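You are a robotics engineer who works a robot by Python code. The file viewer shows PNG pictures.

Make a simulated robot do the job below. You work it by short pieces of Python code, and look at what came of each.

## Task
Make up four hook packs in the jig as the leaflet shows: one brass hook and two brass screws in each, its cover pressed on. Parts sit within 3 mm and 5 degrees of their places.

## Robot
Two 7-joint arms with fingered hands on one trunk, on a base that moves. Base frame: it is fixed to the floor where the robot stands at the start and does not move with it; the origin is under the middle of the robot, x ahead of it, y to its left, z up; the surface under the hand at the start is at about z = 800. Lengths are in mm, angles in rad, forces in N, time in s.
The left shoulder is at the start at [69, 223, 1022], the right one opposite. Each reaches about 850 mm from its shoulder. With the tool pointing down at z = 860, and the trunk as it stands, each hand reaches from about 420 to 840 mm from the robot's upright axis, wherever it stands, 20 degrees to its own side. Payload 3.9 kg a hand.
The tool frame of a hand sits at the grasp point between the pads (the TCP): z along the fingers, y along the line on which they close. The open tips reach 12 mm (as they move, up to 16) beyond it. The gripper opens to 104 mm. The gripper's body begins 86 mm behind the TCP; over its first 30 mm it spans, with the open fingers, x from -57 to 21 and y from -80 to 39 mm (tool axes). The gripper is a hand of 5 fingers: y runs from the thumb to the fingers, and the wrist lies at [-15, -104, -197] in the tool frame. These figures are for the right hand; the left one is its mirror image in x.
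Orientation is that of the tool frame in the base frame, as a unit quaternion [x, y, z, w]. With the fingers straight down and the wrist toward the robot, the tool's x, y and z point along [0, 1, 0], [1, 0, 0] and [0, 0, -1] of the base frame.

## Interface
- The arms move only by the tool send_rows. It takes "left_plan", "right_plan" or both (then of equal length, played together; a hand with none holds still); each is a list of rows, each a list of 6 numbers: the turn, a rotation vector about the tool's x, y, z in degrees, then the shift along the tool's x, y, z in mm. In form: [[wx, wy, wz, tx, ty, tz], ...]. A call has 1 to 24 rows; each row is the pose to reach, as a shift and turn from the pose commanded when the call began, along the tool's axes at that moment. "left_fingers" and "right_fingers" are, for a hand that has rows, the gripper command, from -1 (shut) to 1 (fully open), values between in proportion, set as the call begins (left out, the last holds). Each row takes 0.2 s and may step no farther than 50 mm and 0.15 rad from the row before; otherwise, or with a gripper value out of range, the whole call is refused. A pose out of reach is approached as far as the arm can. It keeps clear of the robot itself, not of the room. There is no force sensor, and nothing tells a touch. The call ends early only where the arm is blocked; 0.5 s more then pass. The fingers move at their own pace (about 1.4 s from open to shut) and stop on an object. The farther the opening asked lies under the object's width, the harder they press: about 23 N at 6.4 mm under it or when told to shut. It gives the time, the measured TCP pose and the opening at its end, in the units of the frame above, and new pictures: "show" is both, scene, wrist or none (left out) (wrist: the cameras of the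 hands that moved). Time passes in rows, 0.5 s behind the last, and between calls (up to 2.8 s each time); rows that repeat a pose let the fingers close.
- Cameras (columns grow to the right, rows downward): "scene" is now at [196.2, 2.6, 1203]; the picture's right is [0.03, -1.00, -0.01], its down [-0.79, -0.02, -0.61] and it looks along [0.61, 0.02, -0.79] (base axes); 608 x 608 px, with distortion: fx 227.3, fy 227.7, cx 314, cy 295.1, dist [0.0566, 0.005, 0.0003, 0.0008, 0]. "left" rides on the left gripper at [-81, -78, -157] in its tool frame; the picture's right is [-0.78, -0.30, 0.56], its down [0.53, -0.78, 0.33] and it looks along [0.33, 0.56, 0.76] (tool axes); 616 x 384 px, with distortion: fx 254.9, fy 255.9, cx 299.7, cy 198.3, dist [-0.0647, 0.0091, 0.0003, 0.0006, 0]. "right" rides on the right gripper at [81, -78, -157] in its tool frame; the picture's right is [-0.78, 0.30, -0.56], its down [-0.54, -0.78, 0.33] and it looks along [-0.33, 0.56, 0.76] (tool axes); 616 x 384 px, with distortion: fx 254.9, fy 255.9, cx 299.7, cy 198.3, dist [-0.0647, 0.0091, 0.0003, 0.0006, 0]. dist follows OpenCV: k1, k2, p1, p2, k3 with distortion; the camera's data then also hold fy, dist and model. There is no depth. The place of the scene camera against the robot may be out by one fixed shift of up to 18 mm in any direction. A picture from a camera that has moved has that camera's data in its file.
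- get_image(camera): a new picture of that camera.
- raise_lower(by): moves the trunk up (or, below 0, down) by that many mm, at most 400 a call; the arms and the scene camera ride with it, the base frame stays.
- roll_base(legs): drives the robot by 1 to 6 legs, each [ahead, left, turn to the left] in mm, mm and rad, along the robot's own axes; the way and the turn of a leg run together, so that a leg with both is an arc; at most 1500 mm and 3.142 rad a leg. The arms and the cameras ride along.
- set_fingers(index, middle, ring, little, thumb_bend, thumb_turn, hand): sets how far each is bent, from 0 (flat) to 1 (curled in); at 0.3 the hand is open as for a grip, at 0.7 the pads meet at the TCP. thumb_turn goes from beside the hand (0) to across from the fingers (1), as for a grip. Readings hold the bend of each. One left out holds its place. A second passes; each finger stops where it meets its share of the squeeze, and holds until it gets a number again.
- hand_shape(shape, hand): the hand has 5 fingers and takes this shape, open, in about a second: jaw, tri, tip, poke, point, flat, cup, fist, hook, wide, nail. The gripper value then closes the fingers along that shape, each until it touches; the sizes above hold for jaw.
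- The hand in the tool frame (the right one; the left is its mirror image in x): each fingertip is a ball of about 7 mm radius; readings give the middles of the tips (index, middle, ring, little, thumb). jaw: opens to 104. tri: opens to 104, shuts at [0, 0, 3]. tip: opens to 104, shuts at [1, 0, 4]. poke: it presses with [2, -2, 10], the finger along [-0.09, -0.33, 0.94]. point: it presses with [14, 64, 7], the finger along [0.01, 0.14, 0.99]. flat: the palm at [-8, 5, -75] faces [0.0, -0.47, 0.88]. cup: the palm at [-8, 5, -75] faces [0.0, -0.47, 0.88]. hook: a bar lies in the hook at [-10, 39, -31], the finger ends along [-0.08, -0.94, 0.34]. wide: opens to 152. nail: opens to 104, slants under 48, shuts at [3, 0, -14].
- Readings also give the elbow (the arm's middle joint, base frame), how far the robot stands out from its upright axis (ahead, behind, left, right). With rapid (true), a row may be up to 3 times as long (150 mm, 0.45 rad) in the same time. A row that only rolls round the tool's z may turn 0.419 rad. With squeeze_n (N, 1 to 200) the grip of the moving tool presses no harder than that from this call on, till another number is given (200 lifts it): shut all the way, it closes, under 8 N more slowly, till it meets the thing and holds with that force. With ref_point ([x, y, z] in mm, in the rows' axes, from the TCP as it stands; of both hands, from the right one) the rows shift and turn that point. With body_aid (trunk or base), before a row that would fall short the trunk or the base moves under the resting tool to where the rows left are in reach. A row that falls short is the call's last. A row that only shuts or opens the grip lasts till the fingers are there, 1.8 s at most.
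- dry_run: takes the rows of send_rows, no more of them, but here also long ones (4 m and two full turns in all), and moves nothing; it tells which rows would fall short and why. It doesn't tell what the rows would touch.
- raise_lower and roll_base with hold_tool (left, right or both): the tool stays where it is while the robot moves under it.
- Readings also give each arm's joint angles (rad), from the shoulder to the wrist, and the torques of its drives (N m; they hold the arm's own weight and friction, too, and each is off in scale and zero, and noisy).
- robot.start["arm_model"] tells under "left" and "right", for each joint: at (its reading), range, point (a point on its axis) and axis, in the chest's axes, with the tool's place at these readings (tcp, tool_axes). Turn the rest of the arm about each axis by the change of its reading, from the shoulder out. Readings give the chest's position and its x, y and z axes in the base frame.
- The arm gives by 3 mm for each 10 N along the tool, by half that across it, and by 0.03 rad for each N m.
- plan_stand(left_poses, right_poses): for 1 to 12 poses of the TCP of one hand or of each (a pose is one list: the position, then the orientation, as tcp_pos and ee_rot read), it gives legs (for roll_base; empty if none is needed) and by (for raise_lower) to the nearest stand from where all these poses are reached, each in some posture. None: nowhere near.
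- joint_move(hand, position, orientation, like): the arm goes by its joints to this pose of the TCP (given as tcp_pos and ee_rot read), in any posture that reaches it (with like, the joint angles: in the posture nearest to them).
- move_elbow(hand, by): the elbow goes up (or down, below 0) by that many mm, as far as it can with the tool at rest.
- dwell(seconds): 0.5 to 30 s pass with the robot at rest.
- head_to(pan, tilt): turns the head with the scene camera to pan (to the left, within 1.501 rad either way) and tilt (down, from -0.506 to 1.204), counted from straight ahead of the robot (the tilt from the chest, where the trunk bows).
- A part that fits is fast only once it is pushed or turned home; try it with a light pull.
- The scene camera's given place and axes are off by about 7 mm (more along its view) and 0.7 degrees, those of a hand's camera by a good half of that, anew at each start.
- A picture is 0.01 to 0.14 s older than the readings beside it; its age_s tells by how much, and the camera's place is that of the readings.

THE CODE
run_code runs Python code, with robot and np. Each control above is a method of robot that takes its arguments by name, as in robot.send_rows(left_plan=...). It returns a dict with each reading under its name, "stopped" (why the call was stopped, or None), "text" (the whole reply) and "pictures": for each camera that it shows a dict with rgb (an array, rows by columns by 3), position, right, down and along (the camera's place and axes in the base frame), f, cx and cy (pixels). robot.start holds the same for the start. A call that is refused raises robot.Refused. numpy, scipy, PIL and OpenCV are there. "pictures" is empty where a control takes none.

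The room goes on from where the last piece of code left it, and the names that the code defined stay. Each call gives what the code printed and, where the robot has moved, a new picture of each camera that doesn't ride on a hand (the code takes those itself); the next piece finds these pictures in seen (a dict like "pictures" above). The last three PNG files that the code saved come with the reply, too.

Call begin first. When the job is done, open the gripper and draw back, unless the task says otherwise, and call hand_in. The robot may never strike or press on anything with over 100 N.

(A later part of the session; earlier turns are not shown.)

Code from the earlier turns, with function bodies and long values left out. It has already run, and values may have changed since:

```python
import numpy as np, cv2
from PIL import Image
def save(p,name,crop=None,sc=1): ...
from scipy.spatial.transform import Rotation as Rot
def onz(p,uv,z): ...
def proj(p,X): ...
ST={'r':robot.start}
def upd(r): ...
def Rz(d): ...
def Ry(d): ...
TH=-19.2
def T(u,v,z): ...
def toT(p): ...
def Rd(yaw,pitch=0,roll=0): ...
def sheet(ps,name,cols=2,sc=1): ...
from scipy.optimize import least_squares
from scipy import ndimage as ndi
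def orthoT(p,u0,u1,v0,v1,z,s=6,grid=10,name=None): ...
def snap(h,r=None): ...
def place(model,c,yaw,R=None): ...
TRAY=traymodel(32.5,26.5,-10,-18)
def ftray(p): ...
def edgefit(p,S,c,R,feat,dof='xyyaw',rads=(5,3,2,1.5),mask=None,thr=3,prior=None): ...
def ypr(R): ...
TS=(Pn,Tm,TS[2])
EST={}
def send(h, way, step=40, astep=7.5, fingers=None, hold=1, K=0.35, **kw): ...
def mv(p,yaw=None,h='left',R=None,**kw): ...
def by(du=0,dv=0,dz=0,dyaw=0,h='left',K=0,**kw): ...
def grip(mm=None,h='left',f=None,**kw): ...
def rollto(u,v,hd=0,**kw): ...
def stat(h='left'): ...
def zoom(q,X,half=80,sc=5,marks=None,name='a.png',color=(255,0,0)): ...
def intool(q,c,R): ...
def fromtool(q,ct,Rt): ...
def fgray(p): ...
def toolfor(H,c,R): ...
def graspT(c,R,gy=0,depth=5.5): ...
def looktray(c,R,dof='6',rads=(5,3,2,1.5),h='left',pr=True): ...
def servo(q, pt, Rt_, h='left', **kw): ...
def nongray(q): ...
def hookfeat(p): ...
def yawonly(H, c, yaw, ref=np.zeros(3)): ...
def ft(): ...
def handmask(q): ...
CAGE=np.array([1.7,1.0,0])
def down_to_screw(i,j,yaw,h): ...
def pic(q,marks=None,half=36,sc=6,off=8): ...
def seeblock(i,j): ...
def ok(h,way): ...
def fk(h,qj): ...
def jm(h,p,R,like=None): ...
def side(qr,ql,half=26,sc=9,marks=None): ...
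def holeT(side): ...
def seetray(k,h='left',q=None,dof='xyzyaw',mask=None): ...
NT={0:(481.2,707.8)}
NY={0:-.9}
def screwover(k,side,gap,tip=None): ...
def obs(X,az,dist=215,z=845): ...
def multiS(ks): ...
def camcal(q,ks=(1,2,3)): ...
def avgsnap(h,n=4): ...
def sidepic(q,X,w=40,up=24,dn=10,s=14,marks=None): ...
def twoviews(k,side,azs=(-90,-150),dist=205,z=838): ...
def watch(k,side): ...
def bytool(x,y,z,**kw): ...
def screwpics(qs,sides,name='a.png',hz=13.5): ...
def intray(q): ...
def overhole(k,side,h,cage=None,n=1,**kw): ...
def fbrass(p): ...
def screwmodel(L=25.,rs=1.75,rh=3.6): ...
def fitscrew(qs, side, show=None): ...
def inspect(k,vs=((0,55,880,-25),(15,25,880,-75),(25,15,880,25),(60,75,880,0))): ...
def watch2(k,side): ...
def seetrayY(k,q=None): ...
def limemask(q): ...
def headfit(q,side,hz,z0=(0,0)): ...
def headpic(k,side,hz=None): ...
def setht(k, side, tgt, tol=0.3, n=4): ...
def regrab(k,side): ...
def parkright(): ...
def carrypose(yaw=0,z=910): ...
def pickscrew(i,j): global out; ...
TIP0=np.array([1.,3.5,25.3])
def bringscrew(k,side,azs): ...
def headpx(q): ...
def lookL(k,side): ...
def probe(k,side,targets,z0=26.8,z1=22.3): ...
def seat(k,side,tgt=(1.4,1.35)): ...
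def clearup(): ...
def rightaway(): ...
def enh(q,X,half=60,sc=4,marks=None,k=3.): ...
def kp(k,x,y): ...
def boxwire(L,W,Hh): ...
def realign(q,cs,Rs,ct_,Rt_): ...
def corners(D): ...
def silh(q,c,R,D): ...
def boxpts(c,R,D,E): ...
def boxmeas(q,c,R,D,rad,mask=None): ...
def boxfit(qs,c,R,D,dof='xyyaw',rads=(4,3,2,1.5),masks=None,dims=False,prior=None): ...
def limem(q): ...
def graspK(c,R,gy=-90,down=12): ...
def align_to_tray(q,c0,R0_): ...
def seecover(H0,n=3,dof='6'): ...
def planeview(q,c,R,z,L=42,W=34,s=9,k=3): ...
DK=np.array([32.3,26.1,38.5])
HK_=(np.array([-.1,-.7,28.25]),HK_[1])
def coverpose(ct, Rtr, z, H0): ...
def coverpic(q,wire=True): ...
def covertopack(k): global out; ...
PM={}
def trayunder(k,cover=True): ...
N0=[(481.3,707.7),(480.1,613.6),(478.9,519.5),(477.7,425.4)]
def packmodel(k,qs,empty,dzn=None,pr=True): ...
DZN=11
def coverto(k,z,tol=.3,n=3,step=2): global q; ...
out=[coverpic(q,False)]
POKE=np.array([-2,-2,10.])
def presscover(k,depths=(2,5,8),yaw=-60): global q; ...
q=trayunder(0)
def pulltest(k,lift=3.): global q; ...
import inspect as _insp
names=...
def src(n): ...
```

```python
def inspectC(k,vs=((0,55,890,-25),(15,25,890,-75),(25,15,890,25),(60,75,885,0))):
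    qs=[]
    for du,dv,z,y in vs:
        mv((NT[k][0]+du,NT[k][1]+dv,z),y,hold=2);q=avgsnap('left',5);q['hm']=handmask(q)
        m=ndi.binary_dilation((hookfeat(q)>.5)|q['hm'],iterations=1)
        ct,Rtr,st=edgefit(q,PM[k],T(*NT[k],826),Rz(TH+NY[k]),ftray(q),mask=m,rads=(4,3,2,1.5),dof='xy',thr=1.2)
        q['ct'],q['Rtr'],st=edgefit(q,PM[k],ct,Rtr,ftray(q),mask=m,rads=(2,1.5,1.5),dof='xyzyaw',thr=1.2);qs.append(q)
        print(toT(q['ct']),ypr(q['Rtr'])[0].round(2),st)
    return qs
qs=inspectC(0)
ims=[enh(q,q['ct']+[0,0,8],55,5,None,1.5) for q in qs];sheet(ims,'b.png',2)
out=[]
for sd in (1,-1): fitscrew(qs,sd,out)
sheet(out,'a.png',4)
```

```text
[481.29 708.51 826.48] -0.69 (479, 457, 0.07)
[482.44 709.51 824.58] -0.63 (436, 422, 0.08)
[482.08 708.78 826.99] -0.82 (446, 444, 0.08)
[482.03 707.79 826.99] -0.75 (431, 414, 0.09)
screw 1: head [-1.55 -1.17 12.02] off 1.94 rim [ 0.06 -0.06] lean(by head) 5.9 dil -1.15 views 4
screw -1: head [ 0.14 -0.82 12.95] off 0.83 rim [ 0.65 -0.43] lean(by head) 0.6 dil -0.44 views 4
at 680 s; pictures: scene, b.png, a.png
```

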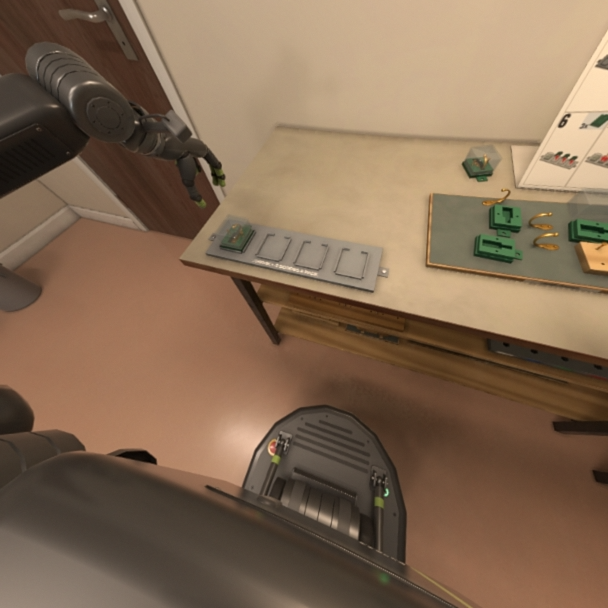

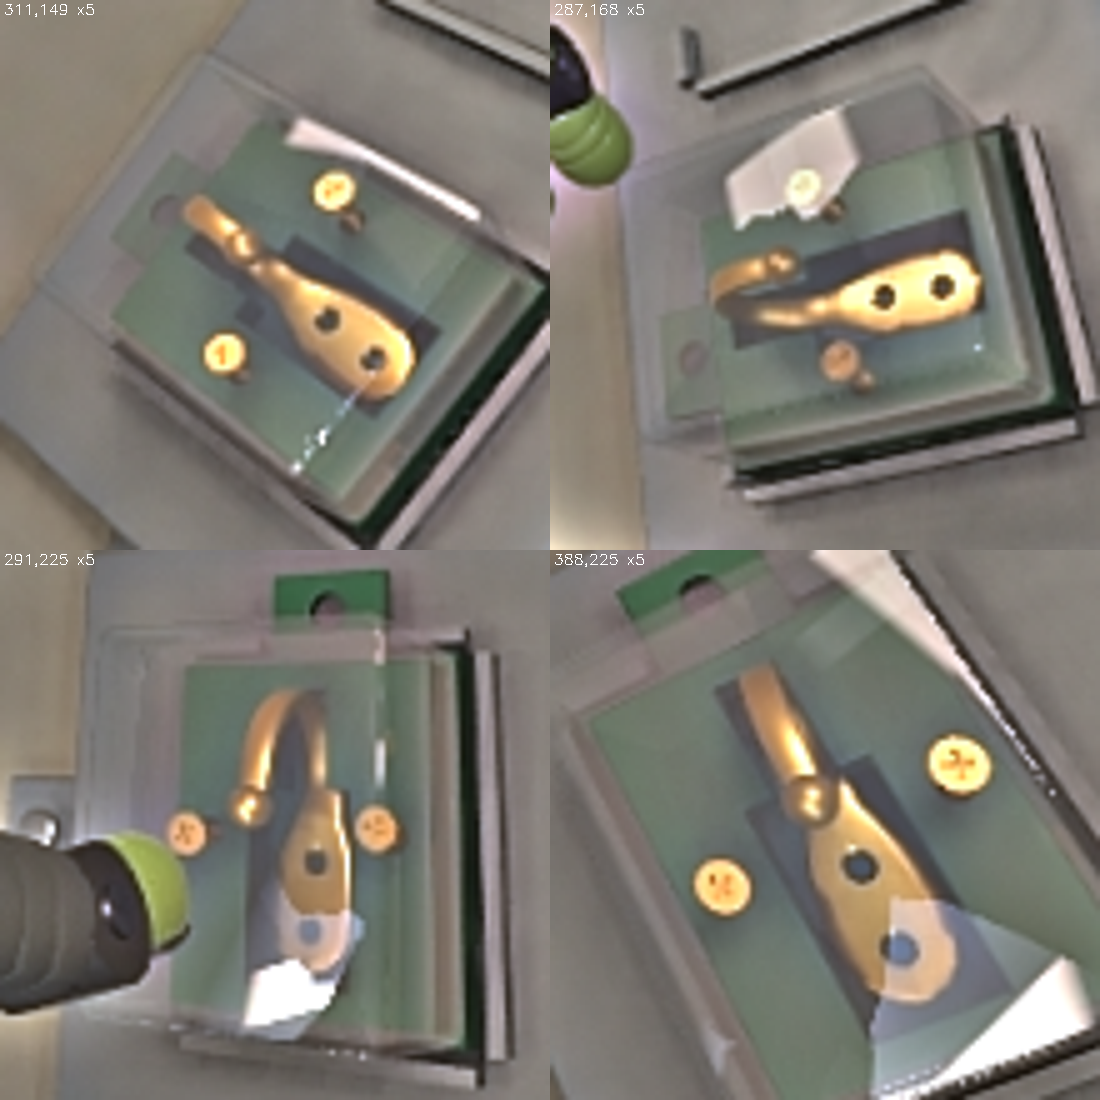

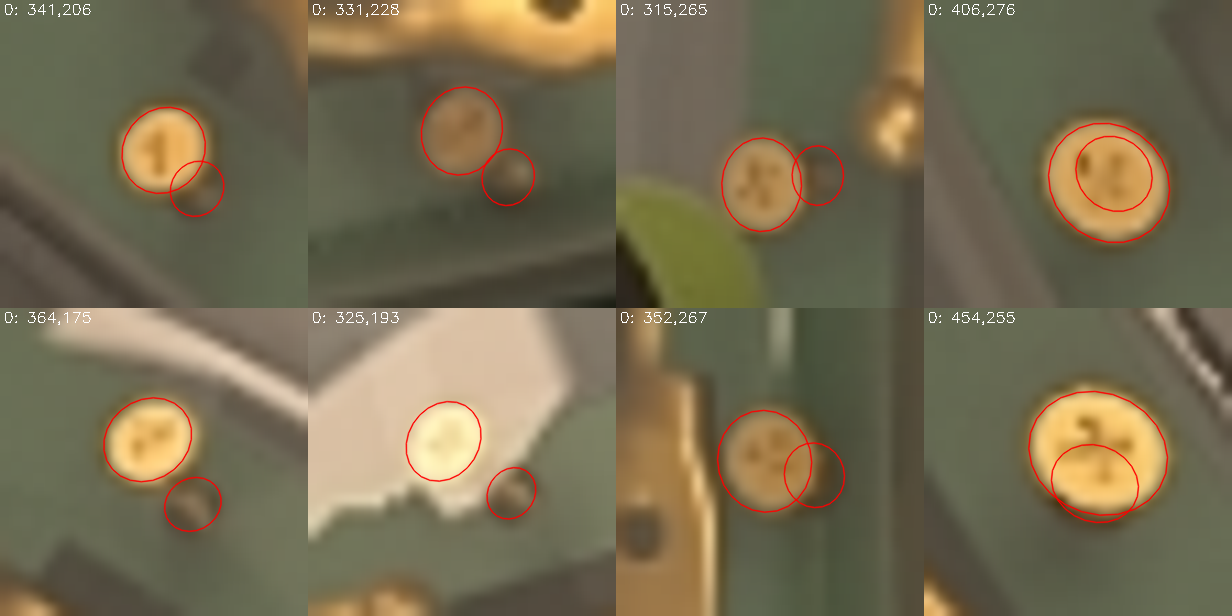

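```python
def headedge(q,side,z0,rad=1.5):
    # edge points of the head circle in the picture
    p=intray(q);h0=holeT(side);im=q.get('f32',q['rgb'].astype(np.float32))+8
    F=cv2.GaussianBlur(im[...,0]**1.0,(0,0),.4)
    an=np.arange(0,360,15)*np.pi/180;C=np.c_[np.cos(an),np.sin(an),0*an]
    uv=proj(p,h0+z0+3.6*C);cc=proj(p,h0+z0)[0];n=(uv-cc)/np.linalg.norm(uv-cc,axis=1)[:,None]
    ss=np.arange(-rad-.5,rad+.51,.1);pts=uv[:,None]+ss[None,:,None]*n[:,None]
    val=ndi.map_coordinates(F,[pts[...,1],pts[...,0]],order=3);g=val[:,:-10]-val[:,10:];k=g.argmax(1)
    okk=(k>0)&(k<g.shape[1]-1)&(g.max(1)>6)
    return p,C[okk],(uv+ss[5:-5][k][:,None]*n)[okk],n[okk]
def heads(qs,side,z=(0,0,11.6),fixz=None,pr=True):
    z=np.r_[z,3.6].astype(float)
    for rad in (4,2.5,1.5,1.2):
        M=[headedge(q,side,z[:3],rad) for q in qs]
        def res(z):
            r=np.concatenate([((proj(p,holeT(side)+z[:3]+z[3]*C)-t)*n).sum(1) for p,C,t,n in M])
            return r if fixz is None else np.r_[r,(z[2]-fixz)*30]
        s_=least_squares(res,z,loss='cauchy',f_scale=.3);z=s_.x
    if pr: print('side',side,'head',z[:3],'r %.2f'%z[3],'off %.2f'%np.hypot(*z[:2]),'n',len(s_.fun),'med %.2f'%np.median(np.abs(s_.fun)))
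    return z
for sd,z0 in ((1,(-1.5,-1.2,12)),(-1,(0,-.8,12))):
    z=heads(qs,sd,z0)
    for q in qs: heads([q],sd,z[:3],fixz=11.6)
```

```text
side 1 head [-1.38 -1.09 11.64] r 3.51 off 1.76 n 96 med 0.10
side 1 head [-1.33 -1.18 11.6 ] r 3.50 off 1.77 n 25 med 0.10
side 1 head [-1.39 -1.1  11.6 ] r 3.47 off 1.77 n 25 med 0.06
side 1 head [-1.53 -1.1  11.6 ] r 3.54 off 1.89 n 25 med 0.12
side 1 head [-1.28 -1.03 11.6 ] r 3.53 off 1.64 n 25 med 0.10
side -1 head [ 0.34 -0.97 11.87] r 3.46 off 1.03 n 95 med 0.06
side -1 head [ 0.45 -1.02 11.6 ] r 3.44 off 1.12 n 25 med 0.05
side -1 head [ 0.5  -1.09 11.6 ] r 3.59 off 1.20 n 24 med 0.10
side -1 head [ 0.34 -0.84 11.6 ] r 3.45 off 0.91 n 25 med 0.02
side -1 head [ 0.42 -0.96 11.6 ] r 3.47 off 1.05 n 25 med 0.03
at 680 s; pictures: none, as the robot has not moved
```

```python
carrypose(0);rollto(10,80)
grip(76,squeeze_n=6)
TR={'B':(T(672,124.3,828),Rz(TH+177)),'C':(T(577.4,150.1,828),Rz(TH-95)),'D':(T(652,-19.9,828),Rz(TH-98))}
c,R=TR['C'];pt,Rt_=graspT(c,R,0)
print(ok('left',[(pt+[0,0,60],Rt_),(pt,Rt_)]))
for k in (1,2,3):
    p2,R2=graspT(T(*N0[k],826),Rz(TH-.7),0);print(k,ok('left',[(pt+[0,0,60],Rt_),(p2+[0,0,60],R2),(p2,R2)]))
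send('left',[(pt+[0,0,60],Rt_)],hold=2)
q,c,R=looktray(c,R,dof='xyyaw')
print(ft())
zoom(q,c,110,4,place(TRAY[:4],c,0,R))
```

```text
base [ 5.07 70.59  0.12]
True
1 True
2 True
3 True
tray [574.73 150.51 828.  ] [-95.13  -0.     0.  ] (186, 186, 0.06) in tool [-0.5  -1.88 59.67]
[[ -9.7  45.1   4.4]
 [  9.   44.1   3.8]
 [ 25.2  -7.  -55.5]
 [ 36.1  -7.7 -61.5]
 [ -0.8 -46.6   2.5]]
at 690 s; pictures: scene, a.png
```

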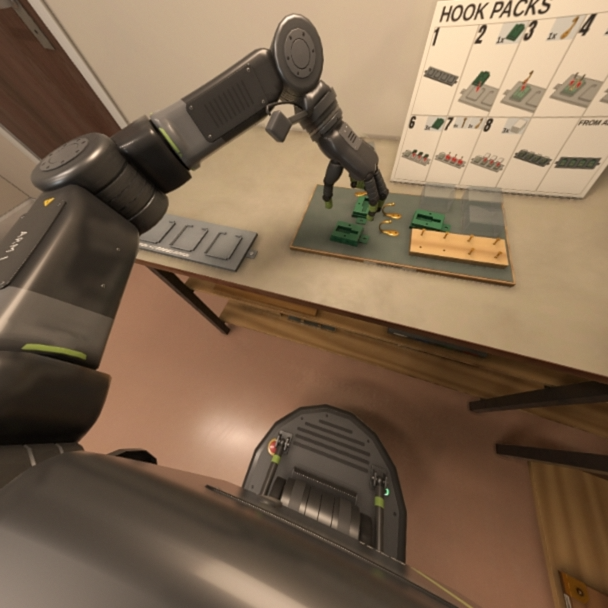

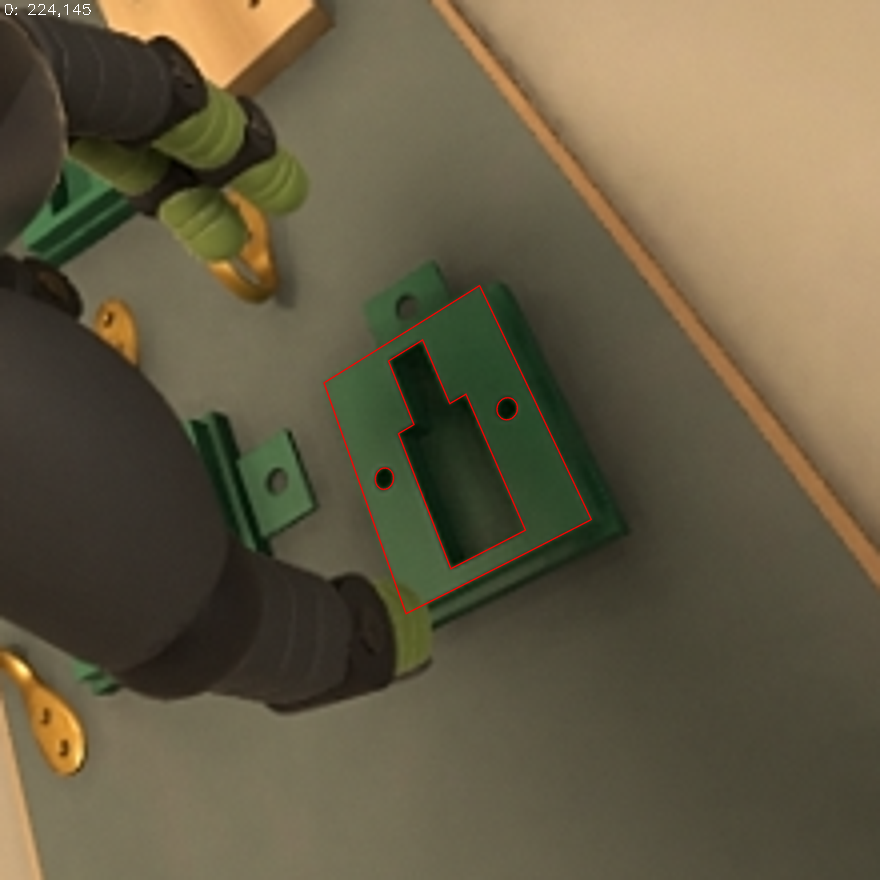

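```python
def gettray(c,R,gy=0,depth=5.5):
    global HT,out
    out=[]
    q,c,R=looktray(c,R,dof='xyzyaw')
    pt,Rt_=graspT(c,R,gy,depth);servo(q,pt+[0,0,18],Rt_,step=15,hold=2)
    for dz in (18,0):
        q=snap('left');m=handmask(q)
        c,R,st=edgefit(q,TS,c,R,ftray(q),dof='xy',mask=m);c,R,st=edgefit(q,TS,c,R,ftray(q),dof='xyzyaw',rads=(2,1.5),mask=m);print('tray in tool',intool(q,c,R)[0],st)
        pt,Rt_=graspT(c,R,gy,depth);servo(q,pt,Rt_,step=6,hold=2)
    q,c,R=seeT(c,R,'xyzyaw');out.append(trayim(q,c,R))
    grip(f=-1,squeeze_n=6);by(hold=1);print('closed',ST['r']['left_gripper_width'],ft()[[0,1,4]].tolist())
    q,c,R=seeT(c,R);HT=intool(q,c,R);out.append(trayim(q,c,R))
    by(dz=10,step=3,hold=2);q,c,R=seeT(*fromtool(snap('left'),*HT));HT=intool(q,c,R);out.append(trayim(q,c,R))
    print('lifted',ST['r']['left_gripper_width'],ft()[[0,1,4]].tolist());sheet(out,'a.png',3)
    return q,c,R
def seeT(c,R,dof='6',q=None):
    q=q or avgsnap('left',2);m=handmask(q);q['hm']=m
    c,R,st=edgefit(q,TS,c,R,ftray(q),dof='xyyaw',mask=m,rads=(5,3));c,R,st=edgefit(q,TS,c,R,ftray(q),dof=dof,rads=(3,2,1.5,1.5),mask=m)
    print('tray',toT(c),ypr(R),st,'in tool',intool(q,c,R)[0]);return q,c,R
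def trayim(q,c,R): return enh(q,c,70,3,place(TRAY[:4],c,0,R),1.2)
q,c,R=gettray(c,R)
```

```text
tray [574.99 150.25 827.24] [-95.16  -0.     0.  ] (186, 185, 0.06) in tool [-0.22 -1.65 60.44]
tray in tool [-1.12 -0.82 15.92] (154, 152, 0.08)
tray in tool [ 0.64 -0.17 -0.61] (135, 135, 0.09)
tray [577.2  151.12 827.57] [-95.24  -0.     0.  ] (135, 134, 0.1) in tool [-0.08 -0.55 -1.58]
closed 58.1 [[-9.2, 34.8, 3.7], [8.7, 34.1, 4.6], [-0.3, -40.9, 3.2]]
tray [577.07 154.   828.22] [-94.98   0.36  -0.23] (114, 114, 0.1) in tool [-0.39 -4.27 -1.36]
tray [577.16 152.76 832.68] [-94.88   1.19  -1.01] (108, 107, 0.1) in tool [-0.16 -3.3   1.44]
lifted 55.1 [[-8.8, 31.8, 3.9], [9.3, 31.5, 3.8], [0.7, -38.5, 2.8]]
at 696 s; pictures: scene, a.png
```

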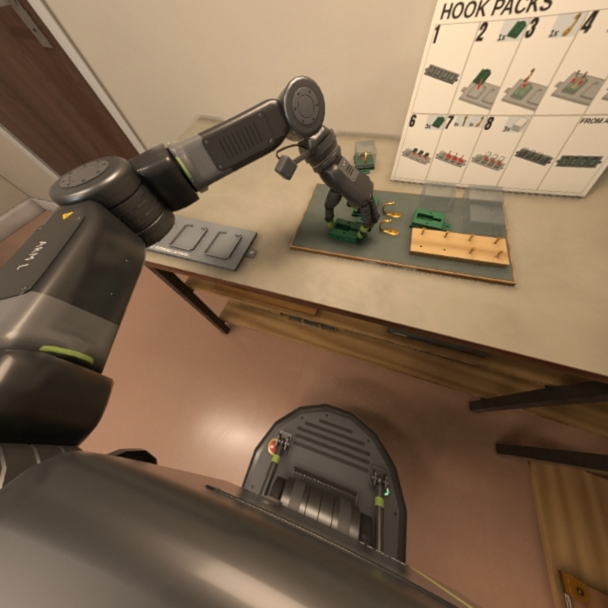

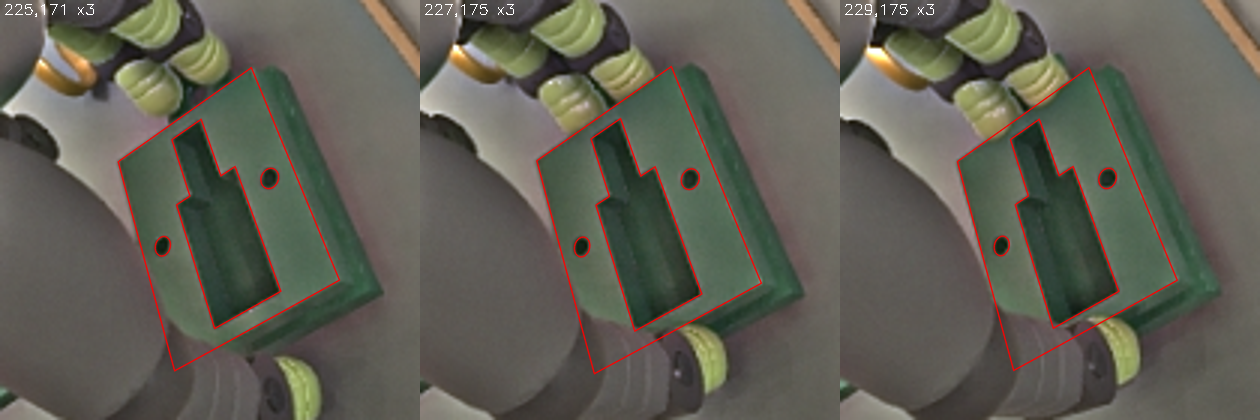

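```python
for i in range(2):
    upd(robot.dwell(seconds=2));q=avgsnap('left',2);q,c,R=seeT(*fromtool(q,*HT),q=q);HT=intool(q,c,R);print(ST['r']['left_gripper_width'],ft()[[0,1,4]].tolist())
```

```text
tray [577.57 152.46 832.02] [-95.04   0.91  -2.62] (95, 95, 0.07) in tool [ 0.41 -3.06  1.96]
54.1 [[-8.8, 31.8, 3.9], [9.3, 31.5, 3.8], [0.7, -38.5, 2.8]]
tray [577.34 152.78 832.78] [-94.91   1.47  -2.78] (101, 101, 0.09) in tool [ 0.06 -3.32  1.21]
53.5 [[-8.8, 31.8, 3.9], [9.3, 31.5, 3.8], [0.7, -38.5, 2.8]]
at 700 s; pictures: scene
```

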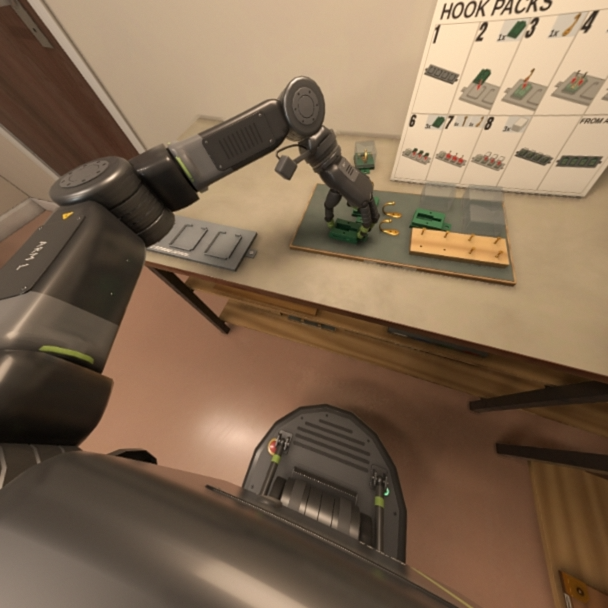

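```python
def traytonest(k,via=None,z=845):
    global HT
    by(dz=z-toT(EST['left'][0]+EST['left'][1]@HT[0])[2],step=4)
    pt,Rt_=yawonly(HT,T(*N0[k],z),-.72)
    way=(via or [])+[(pt,Rt_)]
    assert ok('left',way)
    send('left',way,step=16,astep=3.5,hold=3)
    return traynest(k)
def traynest(k,ks=None):
    global HT
    q=avgsnap('left',2);q,c,R=seeT(*fromtool(q,*HT),q=q);HT=intool(q,c,R)
    ks=ks or list(range(k,4));sc=1-(13-DZN)/230;S=multiS([kk-k for kk in ks]);S=(S[0]*sc,S[1],S[2])
    m=nongray(q)|q['hm']
    cn,Rn,st=edgefit(q,S,T(*N0[k],815),Rz(TH-.72),fgray(q),rads=(7,5,3,2),thr=4,mask=m,dof='xy')
    cn,Rn,st=edgefit(q,S,cn,Rn,fgray(q),rads=(2,1.5,1.5),thr=4,mask=m,dof='xyzyaw')
    print('nest',toT(cn),ypr(Rn)[0].round(2),st,'| tray-nest',toT(c-cn),'bottom',toT(c+R@[0,0,-18]-cn),'yaw',(ypr(R)[0]-ypr(Rn)[0]).round(2),ft()[[0,1,4],1])
    q['c'],q['R'],q['cn'],q['Rn']=c,R,cn,Rn
    im=enh(q,c+[0,0,-10],110,3,place(TRAY[:4],c,0,R)+[np.array([p_,p_+.3*t_])@Rn.T+cn for p_,t_ in zip(S[0],S[1])],1.2);q['im']=im
    return q
p0,R0_=EST['left']
q=traytonest(1,via=[(p0+T(-10,70,12),R0_)]);Image.fromarray(q['im']).save('a.png')
```

```text
tray [416.67 522.48 970.99] [-137.58  -33.85  132.52] (9, 8, 0.05) in tool [ -93.36  -64.69 -126.93]
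nest [480.06 614.52 814.1 ] -0.76 (529, 528, 0.11) | tray-nest [-63.39 -92.04 156.89] bottom [-49.44 -97.26 166.99] yaw -136.82 [ 4.3  2.6 -4.9]
code83:14: RuntimeWarning: invalid value encountered in cast
  uv=(proj(q,m)-[u0,v0]+.5)*sc-.5;cv2.polylines(im,[np.round(uv*16).astype(np.int32)],False,(255,0,0),1,cv2.LINE_AA,4)
at 710 s; pictures: scene, a.png
```

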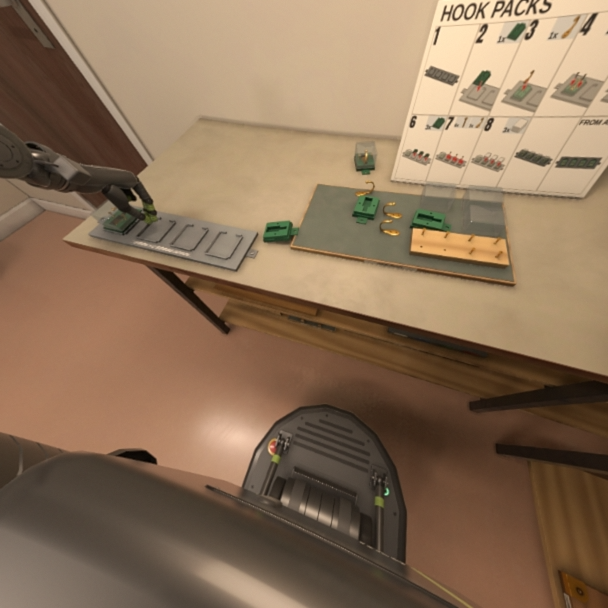

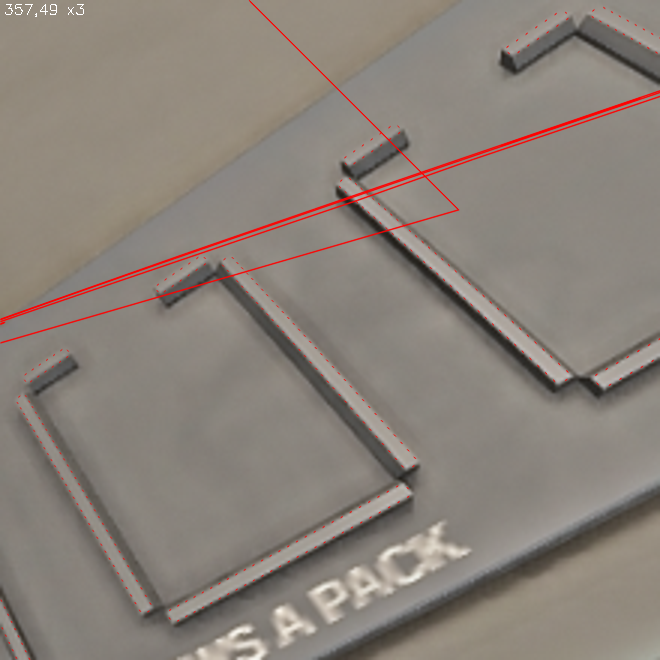

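```python
by(dz=45,step=15);grip(76)
s=snap('scene');g=onz(s,[(278,228)],818) if False else None
import inspect as _i
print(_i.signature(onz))
mv((520,275,890),-80,hold=2);q=avgsnap('left',2)
orthoT(q,460,600,200,350,818,s=5,name='a.png');save(q['rgb'],'b.png')
```

```text
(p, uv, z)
at 715 s; pictures: scene, a.png, b.png
```

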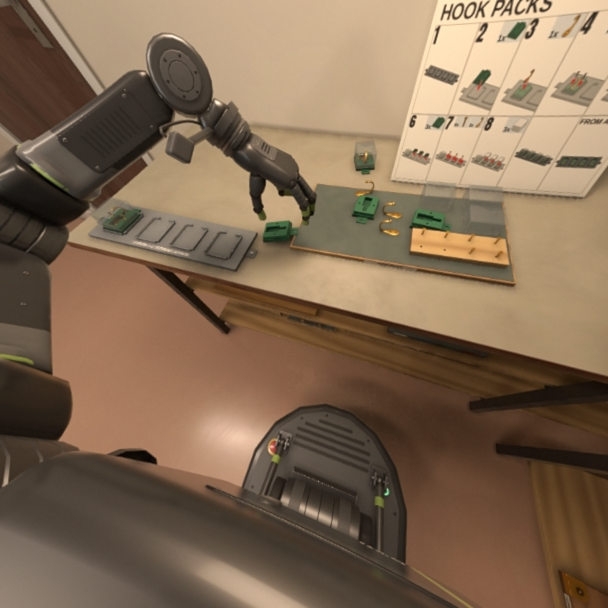

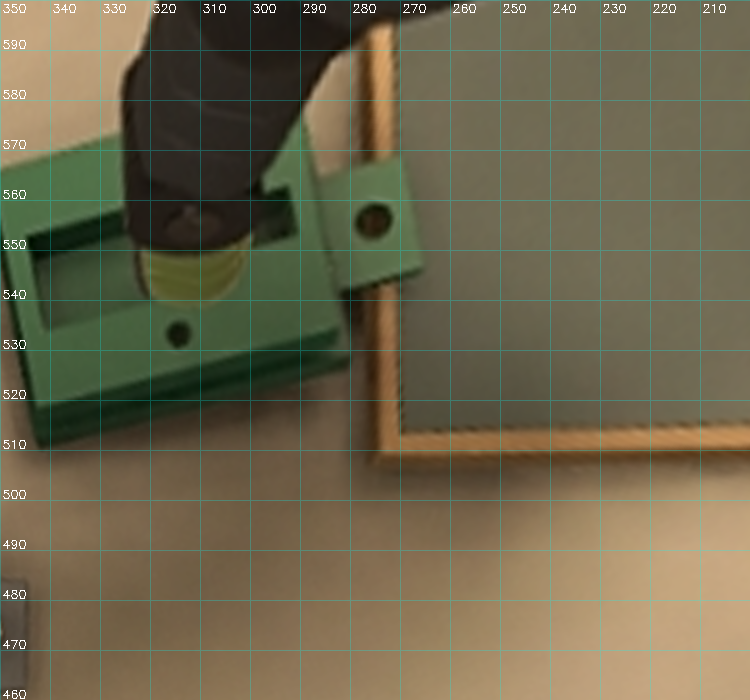

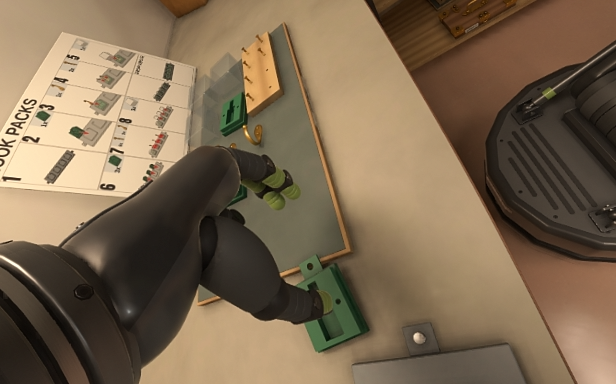

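```python
mv((550,325,885),-76,hold=2)
q=avgsnap('left',3);m=handmask(q)
c,R,st=edgefit(q,TS,T(548,318,822),Rz(TH-76)@Ry(-7),ftray(q),dof='xyyaw',mask=m,rads=(10,7,5,3))
q,c,R=seeT(c,R,q=q);q,c,R=seeT(c,R,q=q)
Image.fromarray(enh(q,c,80,5,place(TRAY,c,0,R),1.2)).save('a.png')
print(len(TRAY),[np.round([t.min(0),t.max(0)],1).tolist() for t in TRAY])
```

```text
tray [548.07 318.8  821.59] [-78.8   -8.88  -1.31] (180, 177, 0.08) in tool [-4.09  4.17 63.67]
tray [548.07 318.8  821.59] [-78.8   -8.88  -1.31] (180, 177, 0.08) in tool [-4.09  4.17 63.67]
6 [[[-30.0, -24.0, 0.0], [30.0, 24.0, 0.0]], [[-25.7, -9.8, 0.0], [25.7, 9.8, 0.0]], [[-2.5, 14.9, 0.0], [2.5, 19.9, 0.0]], [[-2.5, -19.9, 0.0], [2.5, -14.9, 0.0]], [[-32.5, -26.5, -10.0], [32.5, 26.5, -10.0]], [[-32.5, -26.5, -18.0], [32.5, 26.5, -18.0]]]
at 716 s; pictures: scene, a.png
```

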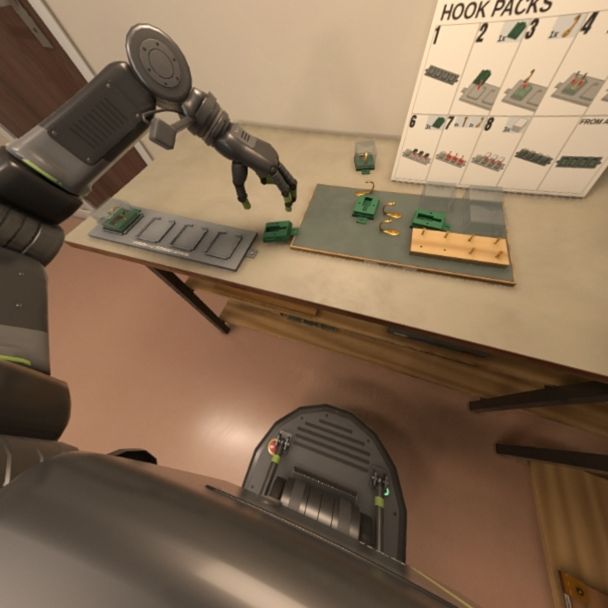

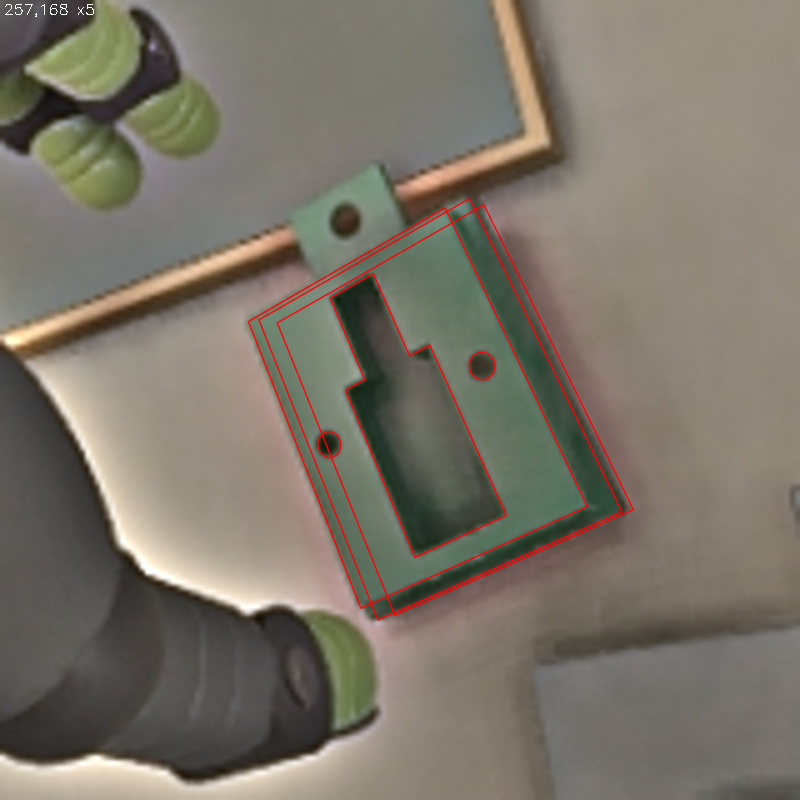

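```python
print('jig corner',toT(onz(q,[(365,300)],808)),'mat corner',toT(onz(q,[(257+552/5,168+148/5)],811)))
print('thumb',toT(c+R@[-46,0,-5]),'fingers',toT(c+R@[46,0,-5]))
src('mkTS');print(CAGE,TIP0,POKE,DK,HK_[0],DZN)
cC,RC=c,R
```

```text
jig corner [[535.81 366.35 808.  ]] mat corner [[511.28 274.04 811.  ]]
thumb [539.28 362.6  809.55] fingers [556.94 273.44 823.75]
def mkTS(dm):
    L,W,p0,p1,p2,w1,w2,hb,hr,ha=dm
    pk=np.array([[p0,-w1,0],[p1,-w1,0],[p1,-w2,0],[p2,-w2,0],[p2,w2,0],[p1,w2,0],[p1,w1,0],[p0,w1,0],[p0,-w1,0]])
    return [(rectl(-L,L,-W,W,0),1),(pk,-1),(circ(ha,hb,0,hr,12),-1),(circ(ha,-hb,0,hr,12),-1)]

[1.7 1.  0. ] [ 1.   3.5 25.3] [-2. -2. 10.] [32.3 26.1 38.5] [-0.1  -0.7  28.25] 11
at 716 s; pictures: none, as the robot has not moved
```

```python
def gettray(c,R,gy=0,depth=5.5,sq=3,dof='xyzyaw',lift=6):
    global HT,out
    out=[];grip(76 if gy in (0,180) else 64)
    pt,Rt_=graspT(c,R,gy,depth);assert ok('left',[(pt+[0,0,40],Rt_),(pt,Rt_)]);send('left',[(pt+[0,0,40],Rt_)],hold=2,step=25)
    for dz in (16,0,0):
        q,c,R=seeT(c,R,dof)
        pt,Rt_=graspT(c,R,gy,depth);servo(q,pt+[0,0,dz],Rt_,step=7,hold=2)
    q,c,R=seeT(c,R,dof);out.append(trayim(q,c,R))
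    grip(f=-1,squeeze_n=sq);by(hold=2);print('closed',ST['r']['left_gripper_width'],ft()[[0,1,4]].tolist())
    q,c,R=seeT(c,R);HT=intool(q,c,R);out.append(trayim(q,c,R));margin()
    by(dz=lift,step=2,hold=2);q,c,R=seeH();out.append(trayim(q,c,R))
    sheet(out,'a.png',3);return q,c,R
def margin():
    t=(ft()[[0,1,4]]-HT[0])@HT[1];print('   tips in tray',t.round(1).tolist(),'w',ST['r']['left_gripper_width']);return t
def seeH(n=3):
    global HT
    q=avgsnap('left',n);q,c,R=seeT(*fromtool(q,*HT),q=q);HT=intool(q,c,R);margin();return q,c,R
q,c,R=gettray(cC,RC,90,dof='xyz'+'yaw',lift=5)
```

```text
tray [548.82 318.06 821.68] [-78.8   -8.88  -1.31] (171, 153, 0.12) in tool [ 5.47  1.36 36.  ]
tray [549.05 316.62 822.62] [-78.6   -8.88  -1.31] (149, 144, 0.08) in tool [ 2.46 -0.75 13.78]
tray [548.42 316.33 822.04] [-78.55  -8.88  -1.31] (136, 133, 0.07) in tool [-0.04  0.25 -2.58]
tray [550.08 318.25 822.3 ] [-78.56  -8.88  -1.31] (137, 132, 0.1) in tool [ 0.58 -0.51 -1.84]
closed 45.5 [[-9.3, 29.0, 3.9], [8.9, 29.1, 3.7], [-0.1, -33.3, 2.5]]
tray [546.69 317.19 821.1 ] [-78.66  -8.16  -1.54] (113, 107, 0.08) in tool [ 1.11 -2.27  0.11]
   tips in tray [[10.3, 31.3, -3.5], [-7.9, 31.4, -3.5], [1.4, -31.0, -2.5]] w 45.5
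tray [548.29 317.61 825.6 ] [-78.09  -9.85  -3.07] (114, 107, 0.08) in tool [ 0.83 -1.9   0.16]
   tips in tray [[10.2, 30.9, -3.0], [-8.0, 31.1, -2.5], [1.8, -29.6, -3.2]] w 45.6
at 726 s; pictures: scene, a.png
```

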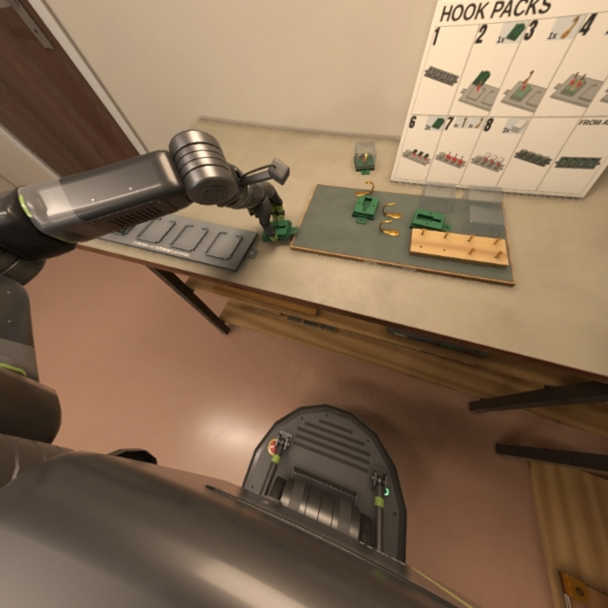

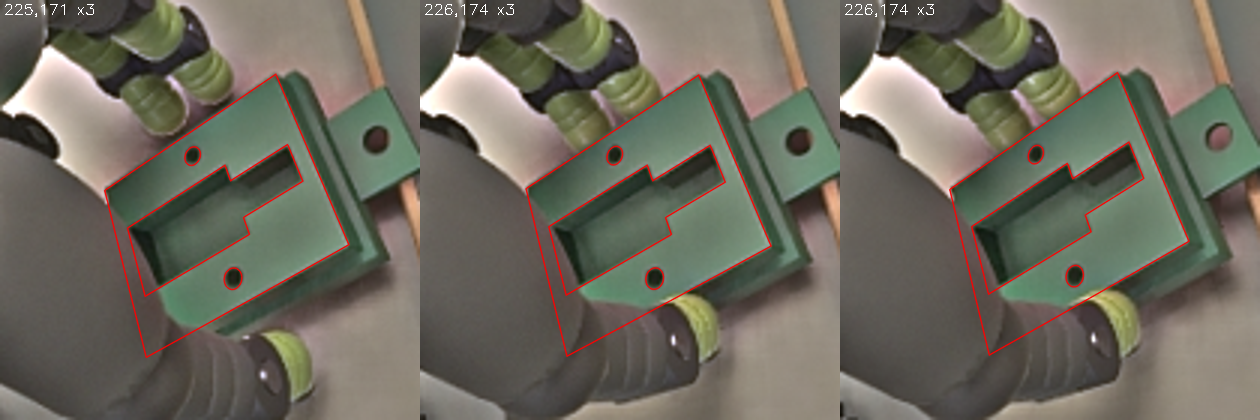

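```python
def smooth(h,pt,Rt_,v=14,av=3.5,hold=2,K=0,**kw):
    # eased move from the commanded pose
    p0,R0_=EST[h];rv=Rot.from_matrix(Rt_@R0_.T).as_rotvec()
    n=max(2,int(np.ceil(1.5*max(np.linalg.norm(pt-p0)/v,np.degrees(np.linalg.norm(rv))/av))))
    s=np.arange(1,n+1)/n;s=s*s*(3-2*s)
    return send(h,[(p0+(pt-p0)*a,Rot.from_rotvec(rv*a).as_matrix()@R0_) for a in s],step=49,astep=8.4,hold=hold,K=K,**kw)
by(dz=1.5,step=2);p0,R0_=EST['left'];smooth('left',p0+T(55,28,0),R0_,v=10);q,c,R=seeH()
pt,Rt_=toolfor(HT,T(605,346,823),Rz(TH-78));smooth('left',pt,Rt_);q,c,R=seeH()
pt,Rt_=toolfor(HT,T(605,400,823),Rz(TH-40));print(ok('left',[(pt,Rt_)]));smooth('left',pt,Rt_);q,c,R=seeH()
for k in (1,2,3):
    print(k,ok('left',[toolfor(HT,T(585,N0[k][1],823),Rz(TH-.7)),toolfor(HT,T(*N0[k],840),Rz(TH-.7)),toolfor(HT,T(*N0[k],825),Rz(TH-.7))]))
Image.fromarray(trayim(q,c,R)).save('a.png')
```

```text
tray [602.78 346.59 826.81] [-78.57 -10.93  -2.95] (113, 107, 0.08) in tool [ 1.17 -1.97  0.77]
   tips in tray [[9.4, 30.4, -3.0], [-8.2, 30.1, -2.4], [1.3, -30.1, -3.2]] w 45.5
tray [603.2  345.3  822.04] [-77.86   0.11  -0.26] (110, 108, 0.08) in tool [ 1.22 -1.97  0.77]
   tips in tray [[9.5, 30.4, -2.9], [-8.1, 30.1, -2.3], [1.3, -30.0, -3.3]] w 45.5
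True
tray [604.42 399.53 822.54] [-39.51   0.01   0.79] (114, 112, 0.06) in tool [ 0.94 -2.13  1.17]
   tips in tray [[9.6, 30.4, -2.9], [-8.0, 30.4, -2.4], [1.6, -31.5, -2.9]] w 45.2
1 True
2 True
3 True
at 735 s; pictures: scene, a.png
```

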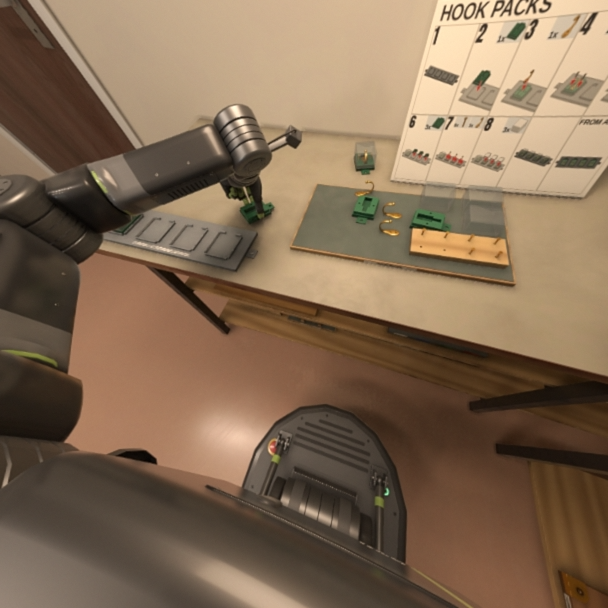

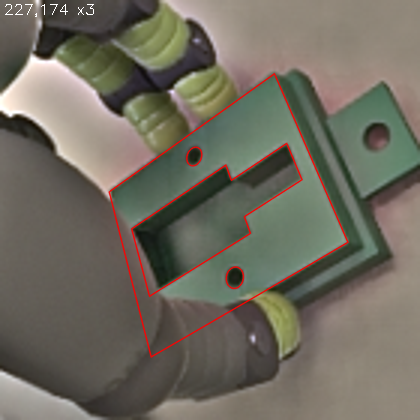

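```python
smooth('left',*toolfor(HT,T(590,N0[1][1],823),Rz(TH-.72)));q,c,R=seeH()
t=margin();assert t[:,2].mean()<-1.8 and ST['r']['left_gripper_width']>43
smooth('left',*toolfor(HT,T(588,N0[1][1],838),Rz(TH-.72)),v=6,hold=0)
smooth('left',*toolfor(HT,T(*N0[1],838),Rz(TH-.72)))
q=traynest(1);margin();Image.fromarray(q['im']).save('a.png')
```

```text
tray [588.64 613.18 822.73] [-1.07 -0.34 -0.22] (115, 113, 0.05) in tool [ 1.11 -1.96  1.24]
   tips in tray [[9.5, 30.3, -2.8], [-8.1, 30.1, -2.2], [1.3, -30.5, -2.3]] w 45.3
   tips in tray [[9.5, 30.3, -2.8], [-8.1, 30.1, -2.2], [1.3, -30.5, -2.3]] w 45.3
tray [479.46 613.74 836.08] [-0.7   0.76 -0.5 ] (110, 107, 0.04) in tool [ 1.14 -1.89  1.16]
nest [482.06 614.89 813.77] -0.66 (163, 162, 0.1) | tray-nest [-2.6  -1.15 22.31] bottom [-2.84 -1.31  4.31] yaw -0.04 [ 28.3  28.1 -32.5]
   tips in tray [[9.5, 30.3, -2.6], [-8.1, 30.1, -2.2], [1.4, -30.6, -2.5]] w 45.3
at 745 s; pictures: scene, a.png
```

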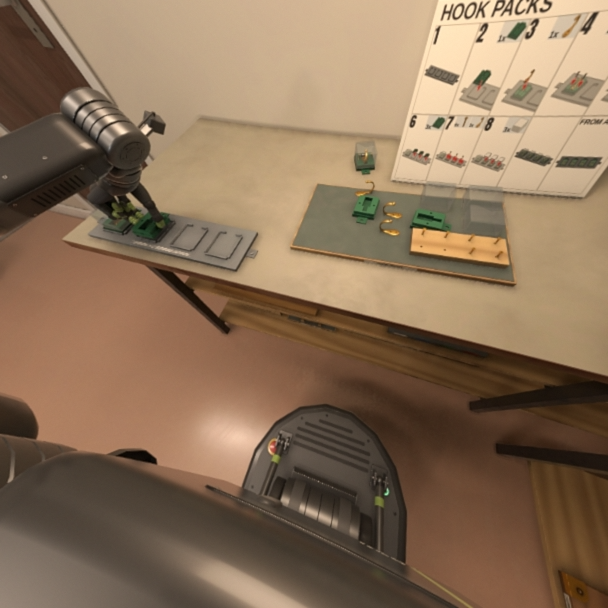

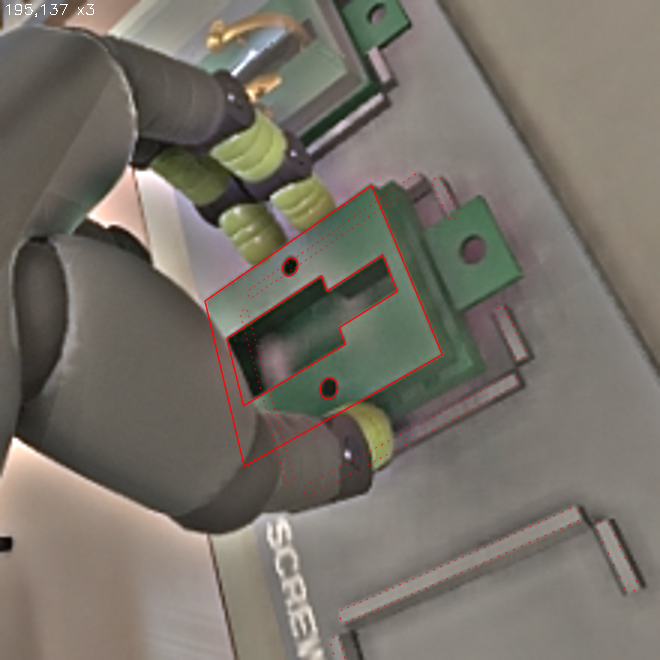

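```python
def trayto(k,z,step=3):
    global q
    Rw=Rz(TH+ypr(q['Rn'])[0]);pt,Rt_=toolfor(HT,q['cn']+[0,0,z],Rw)
    # keep the tool upright unless the tray is tilted by more than a degree or so
    servo(q,pt,Rt_,step=step,astep=2,hold=2);q=traynest(k);margin();return q
trayto(1,20.5);trayto(1,19.5);trayto(1,14.5,2);trayto(1,10.7,2)
Image.fromarray(q['im']).save('a.png')
```

```text
tray [481.45 616.41 835.97] [-0.7   0.23  0.16] (111, 110, 0.04) in tool [ 1.22 -1.82  1.27]
nest [481.35 615.04 815.77] -0.76 (154, 151, 0.11) | tray-nest [ 0.1   1.37 20.19] bottom [0.03 1.42 2.19] yaw 0.05 [ 28.3  28.1 -32.5]
   tips in tray [[9.6, 30.2, -2.4], [-8.0, 30.0, -2.1], [1.5, -30.6, -2.5]] w 45.3
tray [480.66 614.84 834.48] [-0.78  0.13  0.19] (113, 112, 0.05) in tool [ 1.23 -1.8   1.31]
nest [481.18 615.21 815.67] -0.8 (154, 153, 0.11) | tray-nest [-0.51 -0.37 18.82] bottom [-0.55 -0.31  0.82] yaw 0.02 [ 28.3  28.1 -32.5]
   tips in tray [[9.6, 30.2, -2.4], [-8.0, 30.0, -2.1], [1.5, -30.6, -2.4]] w 45.3
tray [481.21 612.45 829.68] [-0.68 -0.22 -0.27] (114, 113, 0.04) in tool [ 1.22 -1.83  1.28]
nest [481.06 613.05 814.58] -0.81 (143, 142, 0.12) | tray-nest [ 0.15 -0.6  15.1 ] bottom [ 0.22 -0.69 -2.9 ] yaw 0.13 [ 28.3  28.1 -32.5]
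   tips in tray [[9.6, 30.2, -2.4], [-8.0, 30.0, -2.0], [1.5, -30.6, -2.5]] w 45.3
tray [481.65 614.09 827.39] [-0.52 -1.25 -0.27] (111, 111, 0.05) in tool [ 1.33 -1.86  0.98]
nest [481.46 613.86 815.37] -0.77 (136, 136, 0.1) | tray-nest [ 0.19  0.23 12.02] bottom [ 0.58  0.15 -5.98] yaw 0.25 [ 28.3  28.1 -32.5]
   tips in tray [[9.7, 30.2, -2.8], [-7.9, 30.1, -2.2], [1.5, -30.6, -2.8]] w 45.3
at 748 s; pictures: scene, a.png
```

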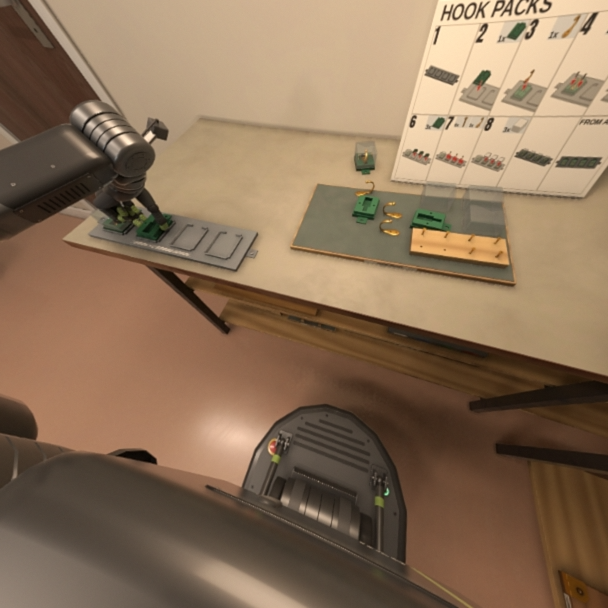

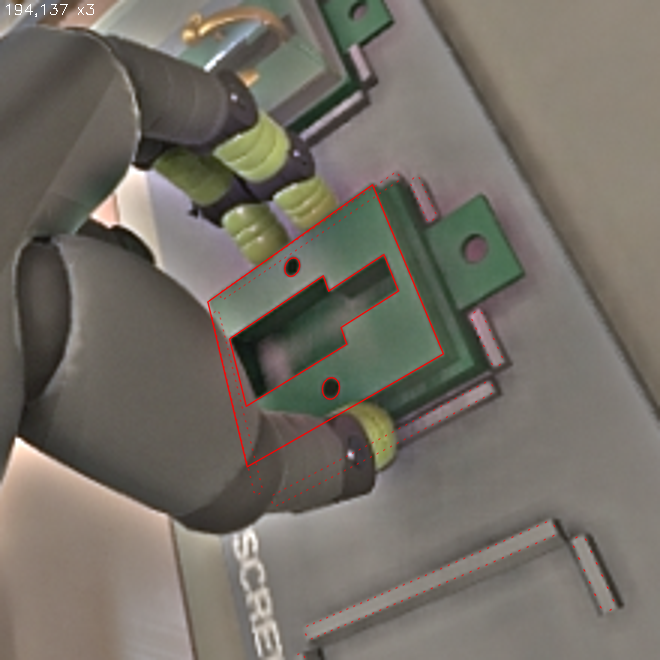

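```python
def traycheck(k,vs):
    qs=[]
    for du,dv,z,y in vs:
        mv((N0[k][0]+du,N0[k][1]+dv,z),y,hold=2);q=avgsnap('left',3);q,c,R=seeT(T(*N0[k],826),Rz(TH-.72),q=q)
        ks=list(range(k,4));sc=1-(13-DZN)/230;S=multiS([kk-k for kk in ks]);S=(S[0]*sc,S[1],S[2]);m=nongray(q)|q['hm']
        cn,Rn,st=edgefit(q,S,c-[0,0,11],Rz(TH-.72),fgray(q),rads=(4,3,2),thr=4,mask=m,dof='xy')
        cn,Rn,st=edgefit(q,S,cn,Rn,fgray(q),rads=(2,1.5,1.5),thr=4,mask=m,dof='xyzyaw')
        print('   tray-nest',toT(c-cn),'yaw',(ypr(R)[0]-ypr(Rn)[0]).round(2),st);q['c'],q['R'],q['cn'],q['Rn']=c,R,cn,Rn;qs.append(q)
    sheet([enh(q,q['c'],70,3,None,1.2) for q in qs],'a.png',len(qs));return qs
grip(58);by(hold=1);by(dz=12,step=4);by(dz=45,step=15)
qs=traycheck(1,((0,-10,885,60),(10,10,885,10),(0,50,885,-30)))
```

```text
tray [481.31 613.69 826.42] [-0.63  0.22 -0.47] (181, 169, 0.07) in tool [ 2.74 10.67 57.16]
   tray-nest [ 0.57 -0.07 11.11] yaw 0.09 (311, 311, 0.09)
tray [481.14 615.67 826.09] [-0.66  0.48 -0.41] (185, 183, 0.09) in tool [ -8.12 -10.05  58.45]
   tray-nest [ 0.49  0.1  10.67] yaw 0.17 (416, 412, 0.1)
tray [478.43 614.89 830.67] [-0.61  2.41 -0.4 ] (193, 160, 0.14) in tool [-43.05  22.95  53.87]
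   tray-nest [-1.58  0.19 15.14] yaw 0.12 (472, 469, 0.09)
at 757 s; pictures: scene, a.png
```

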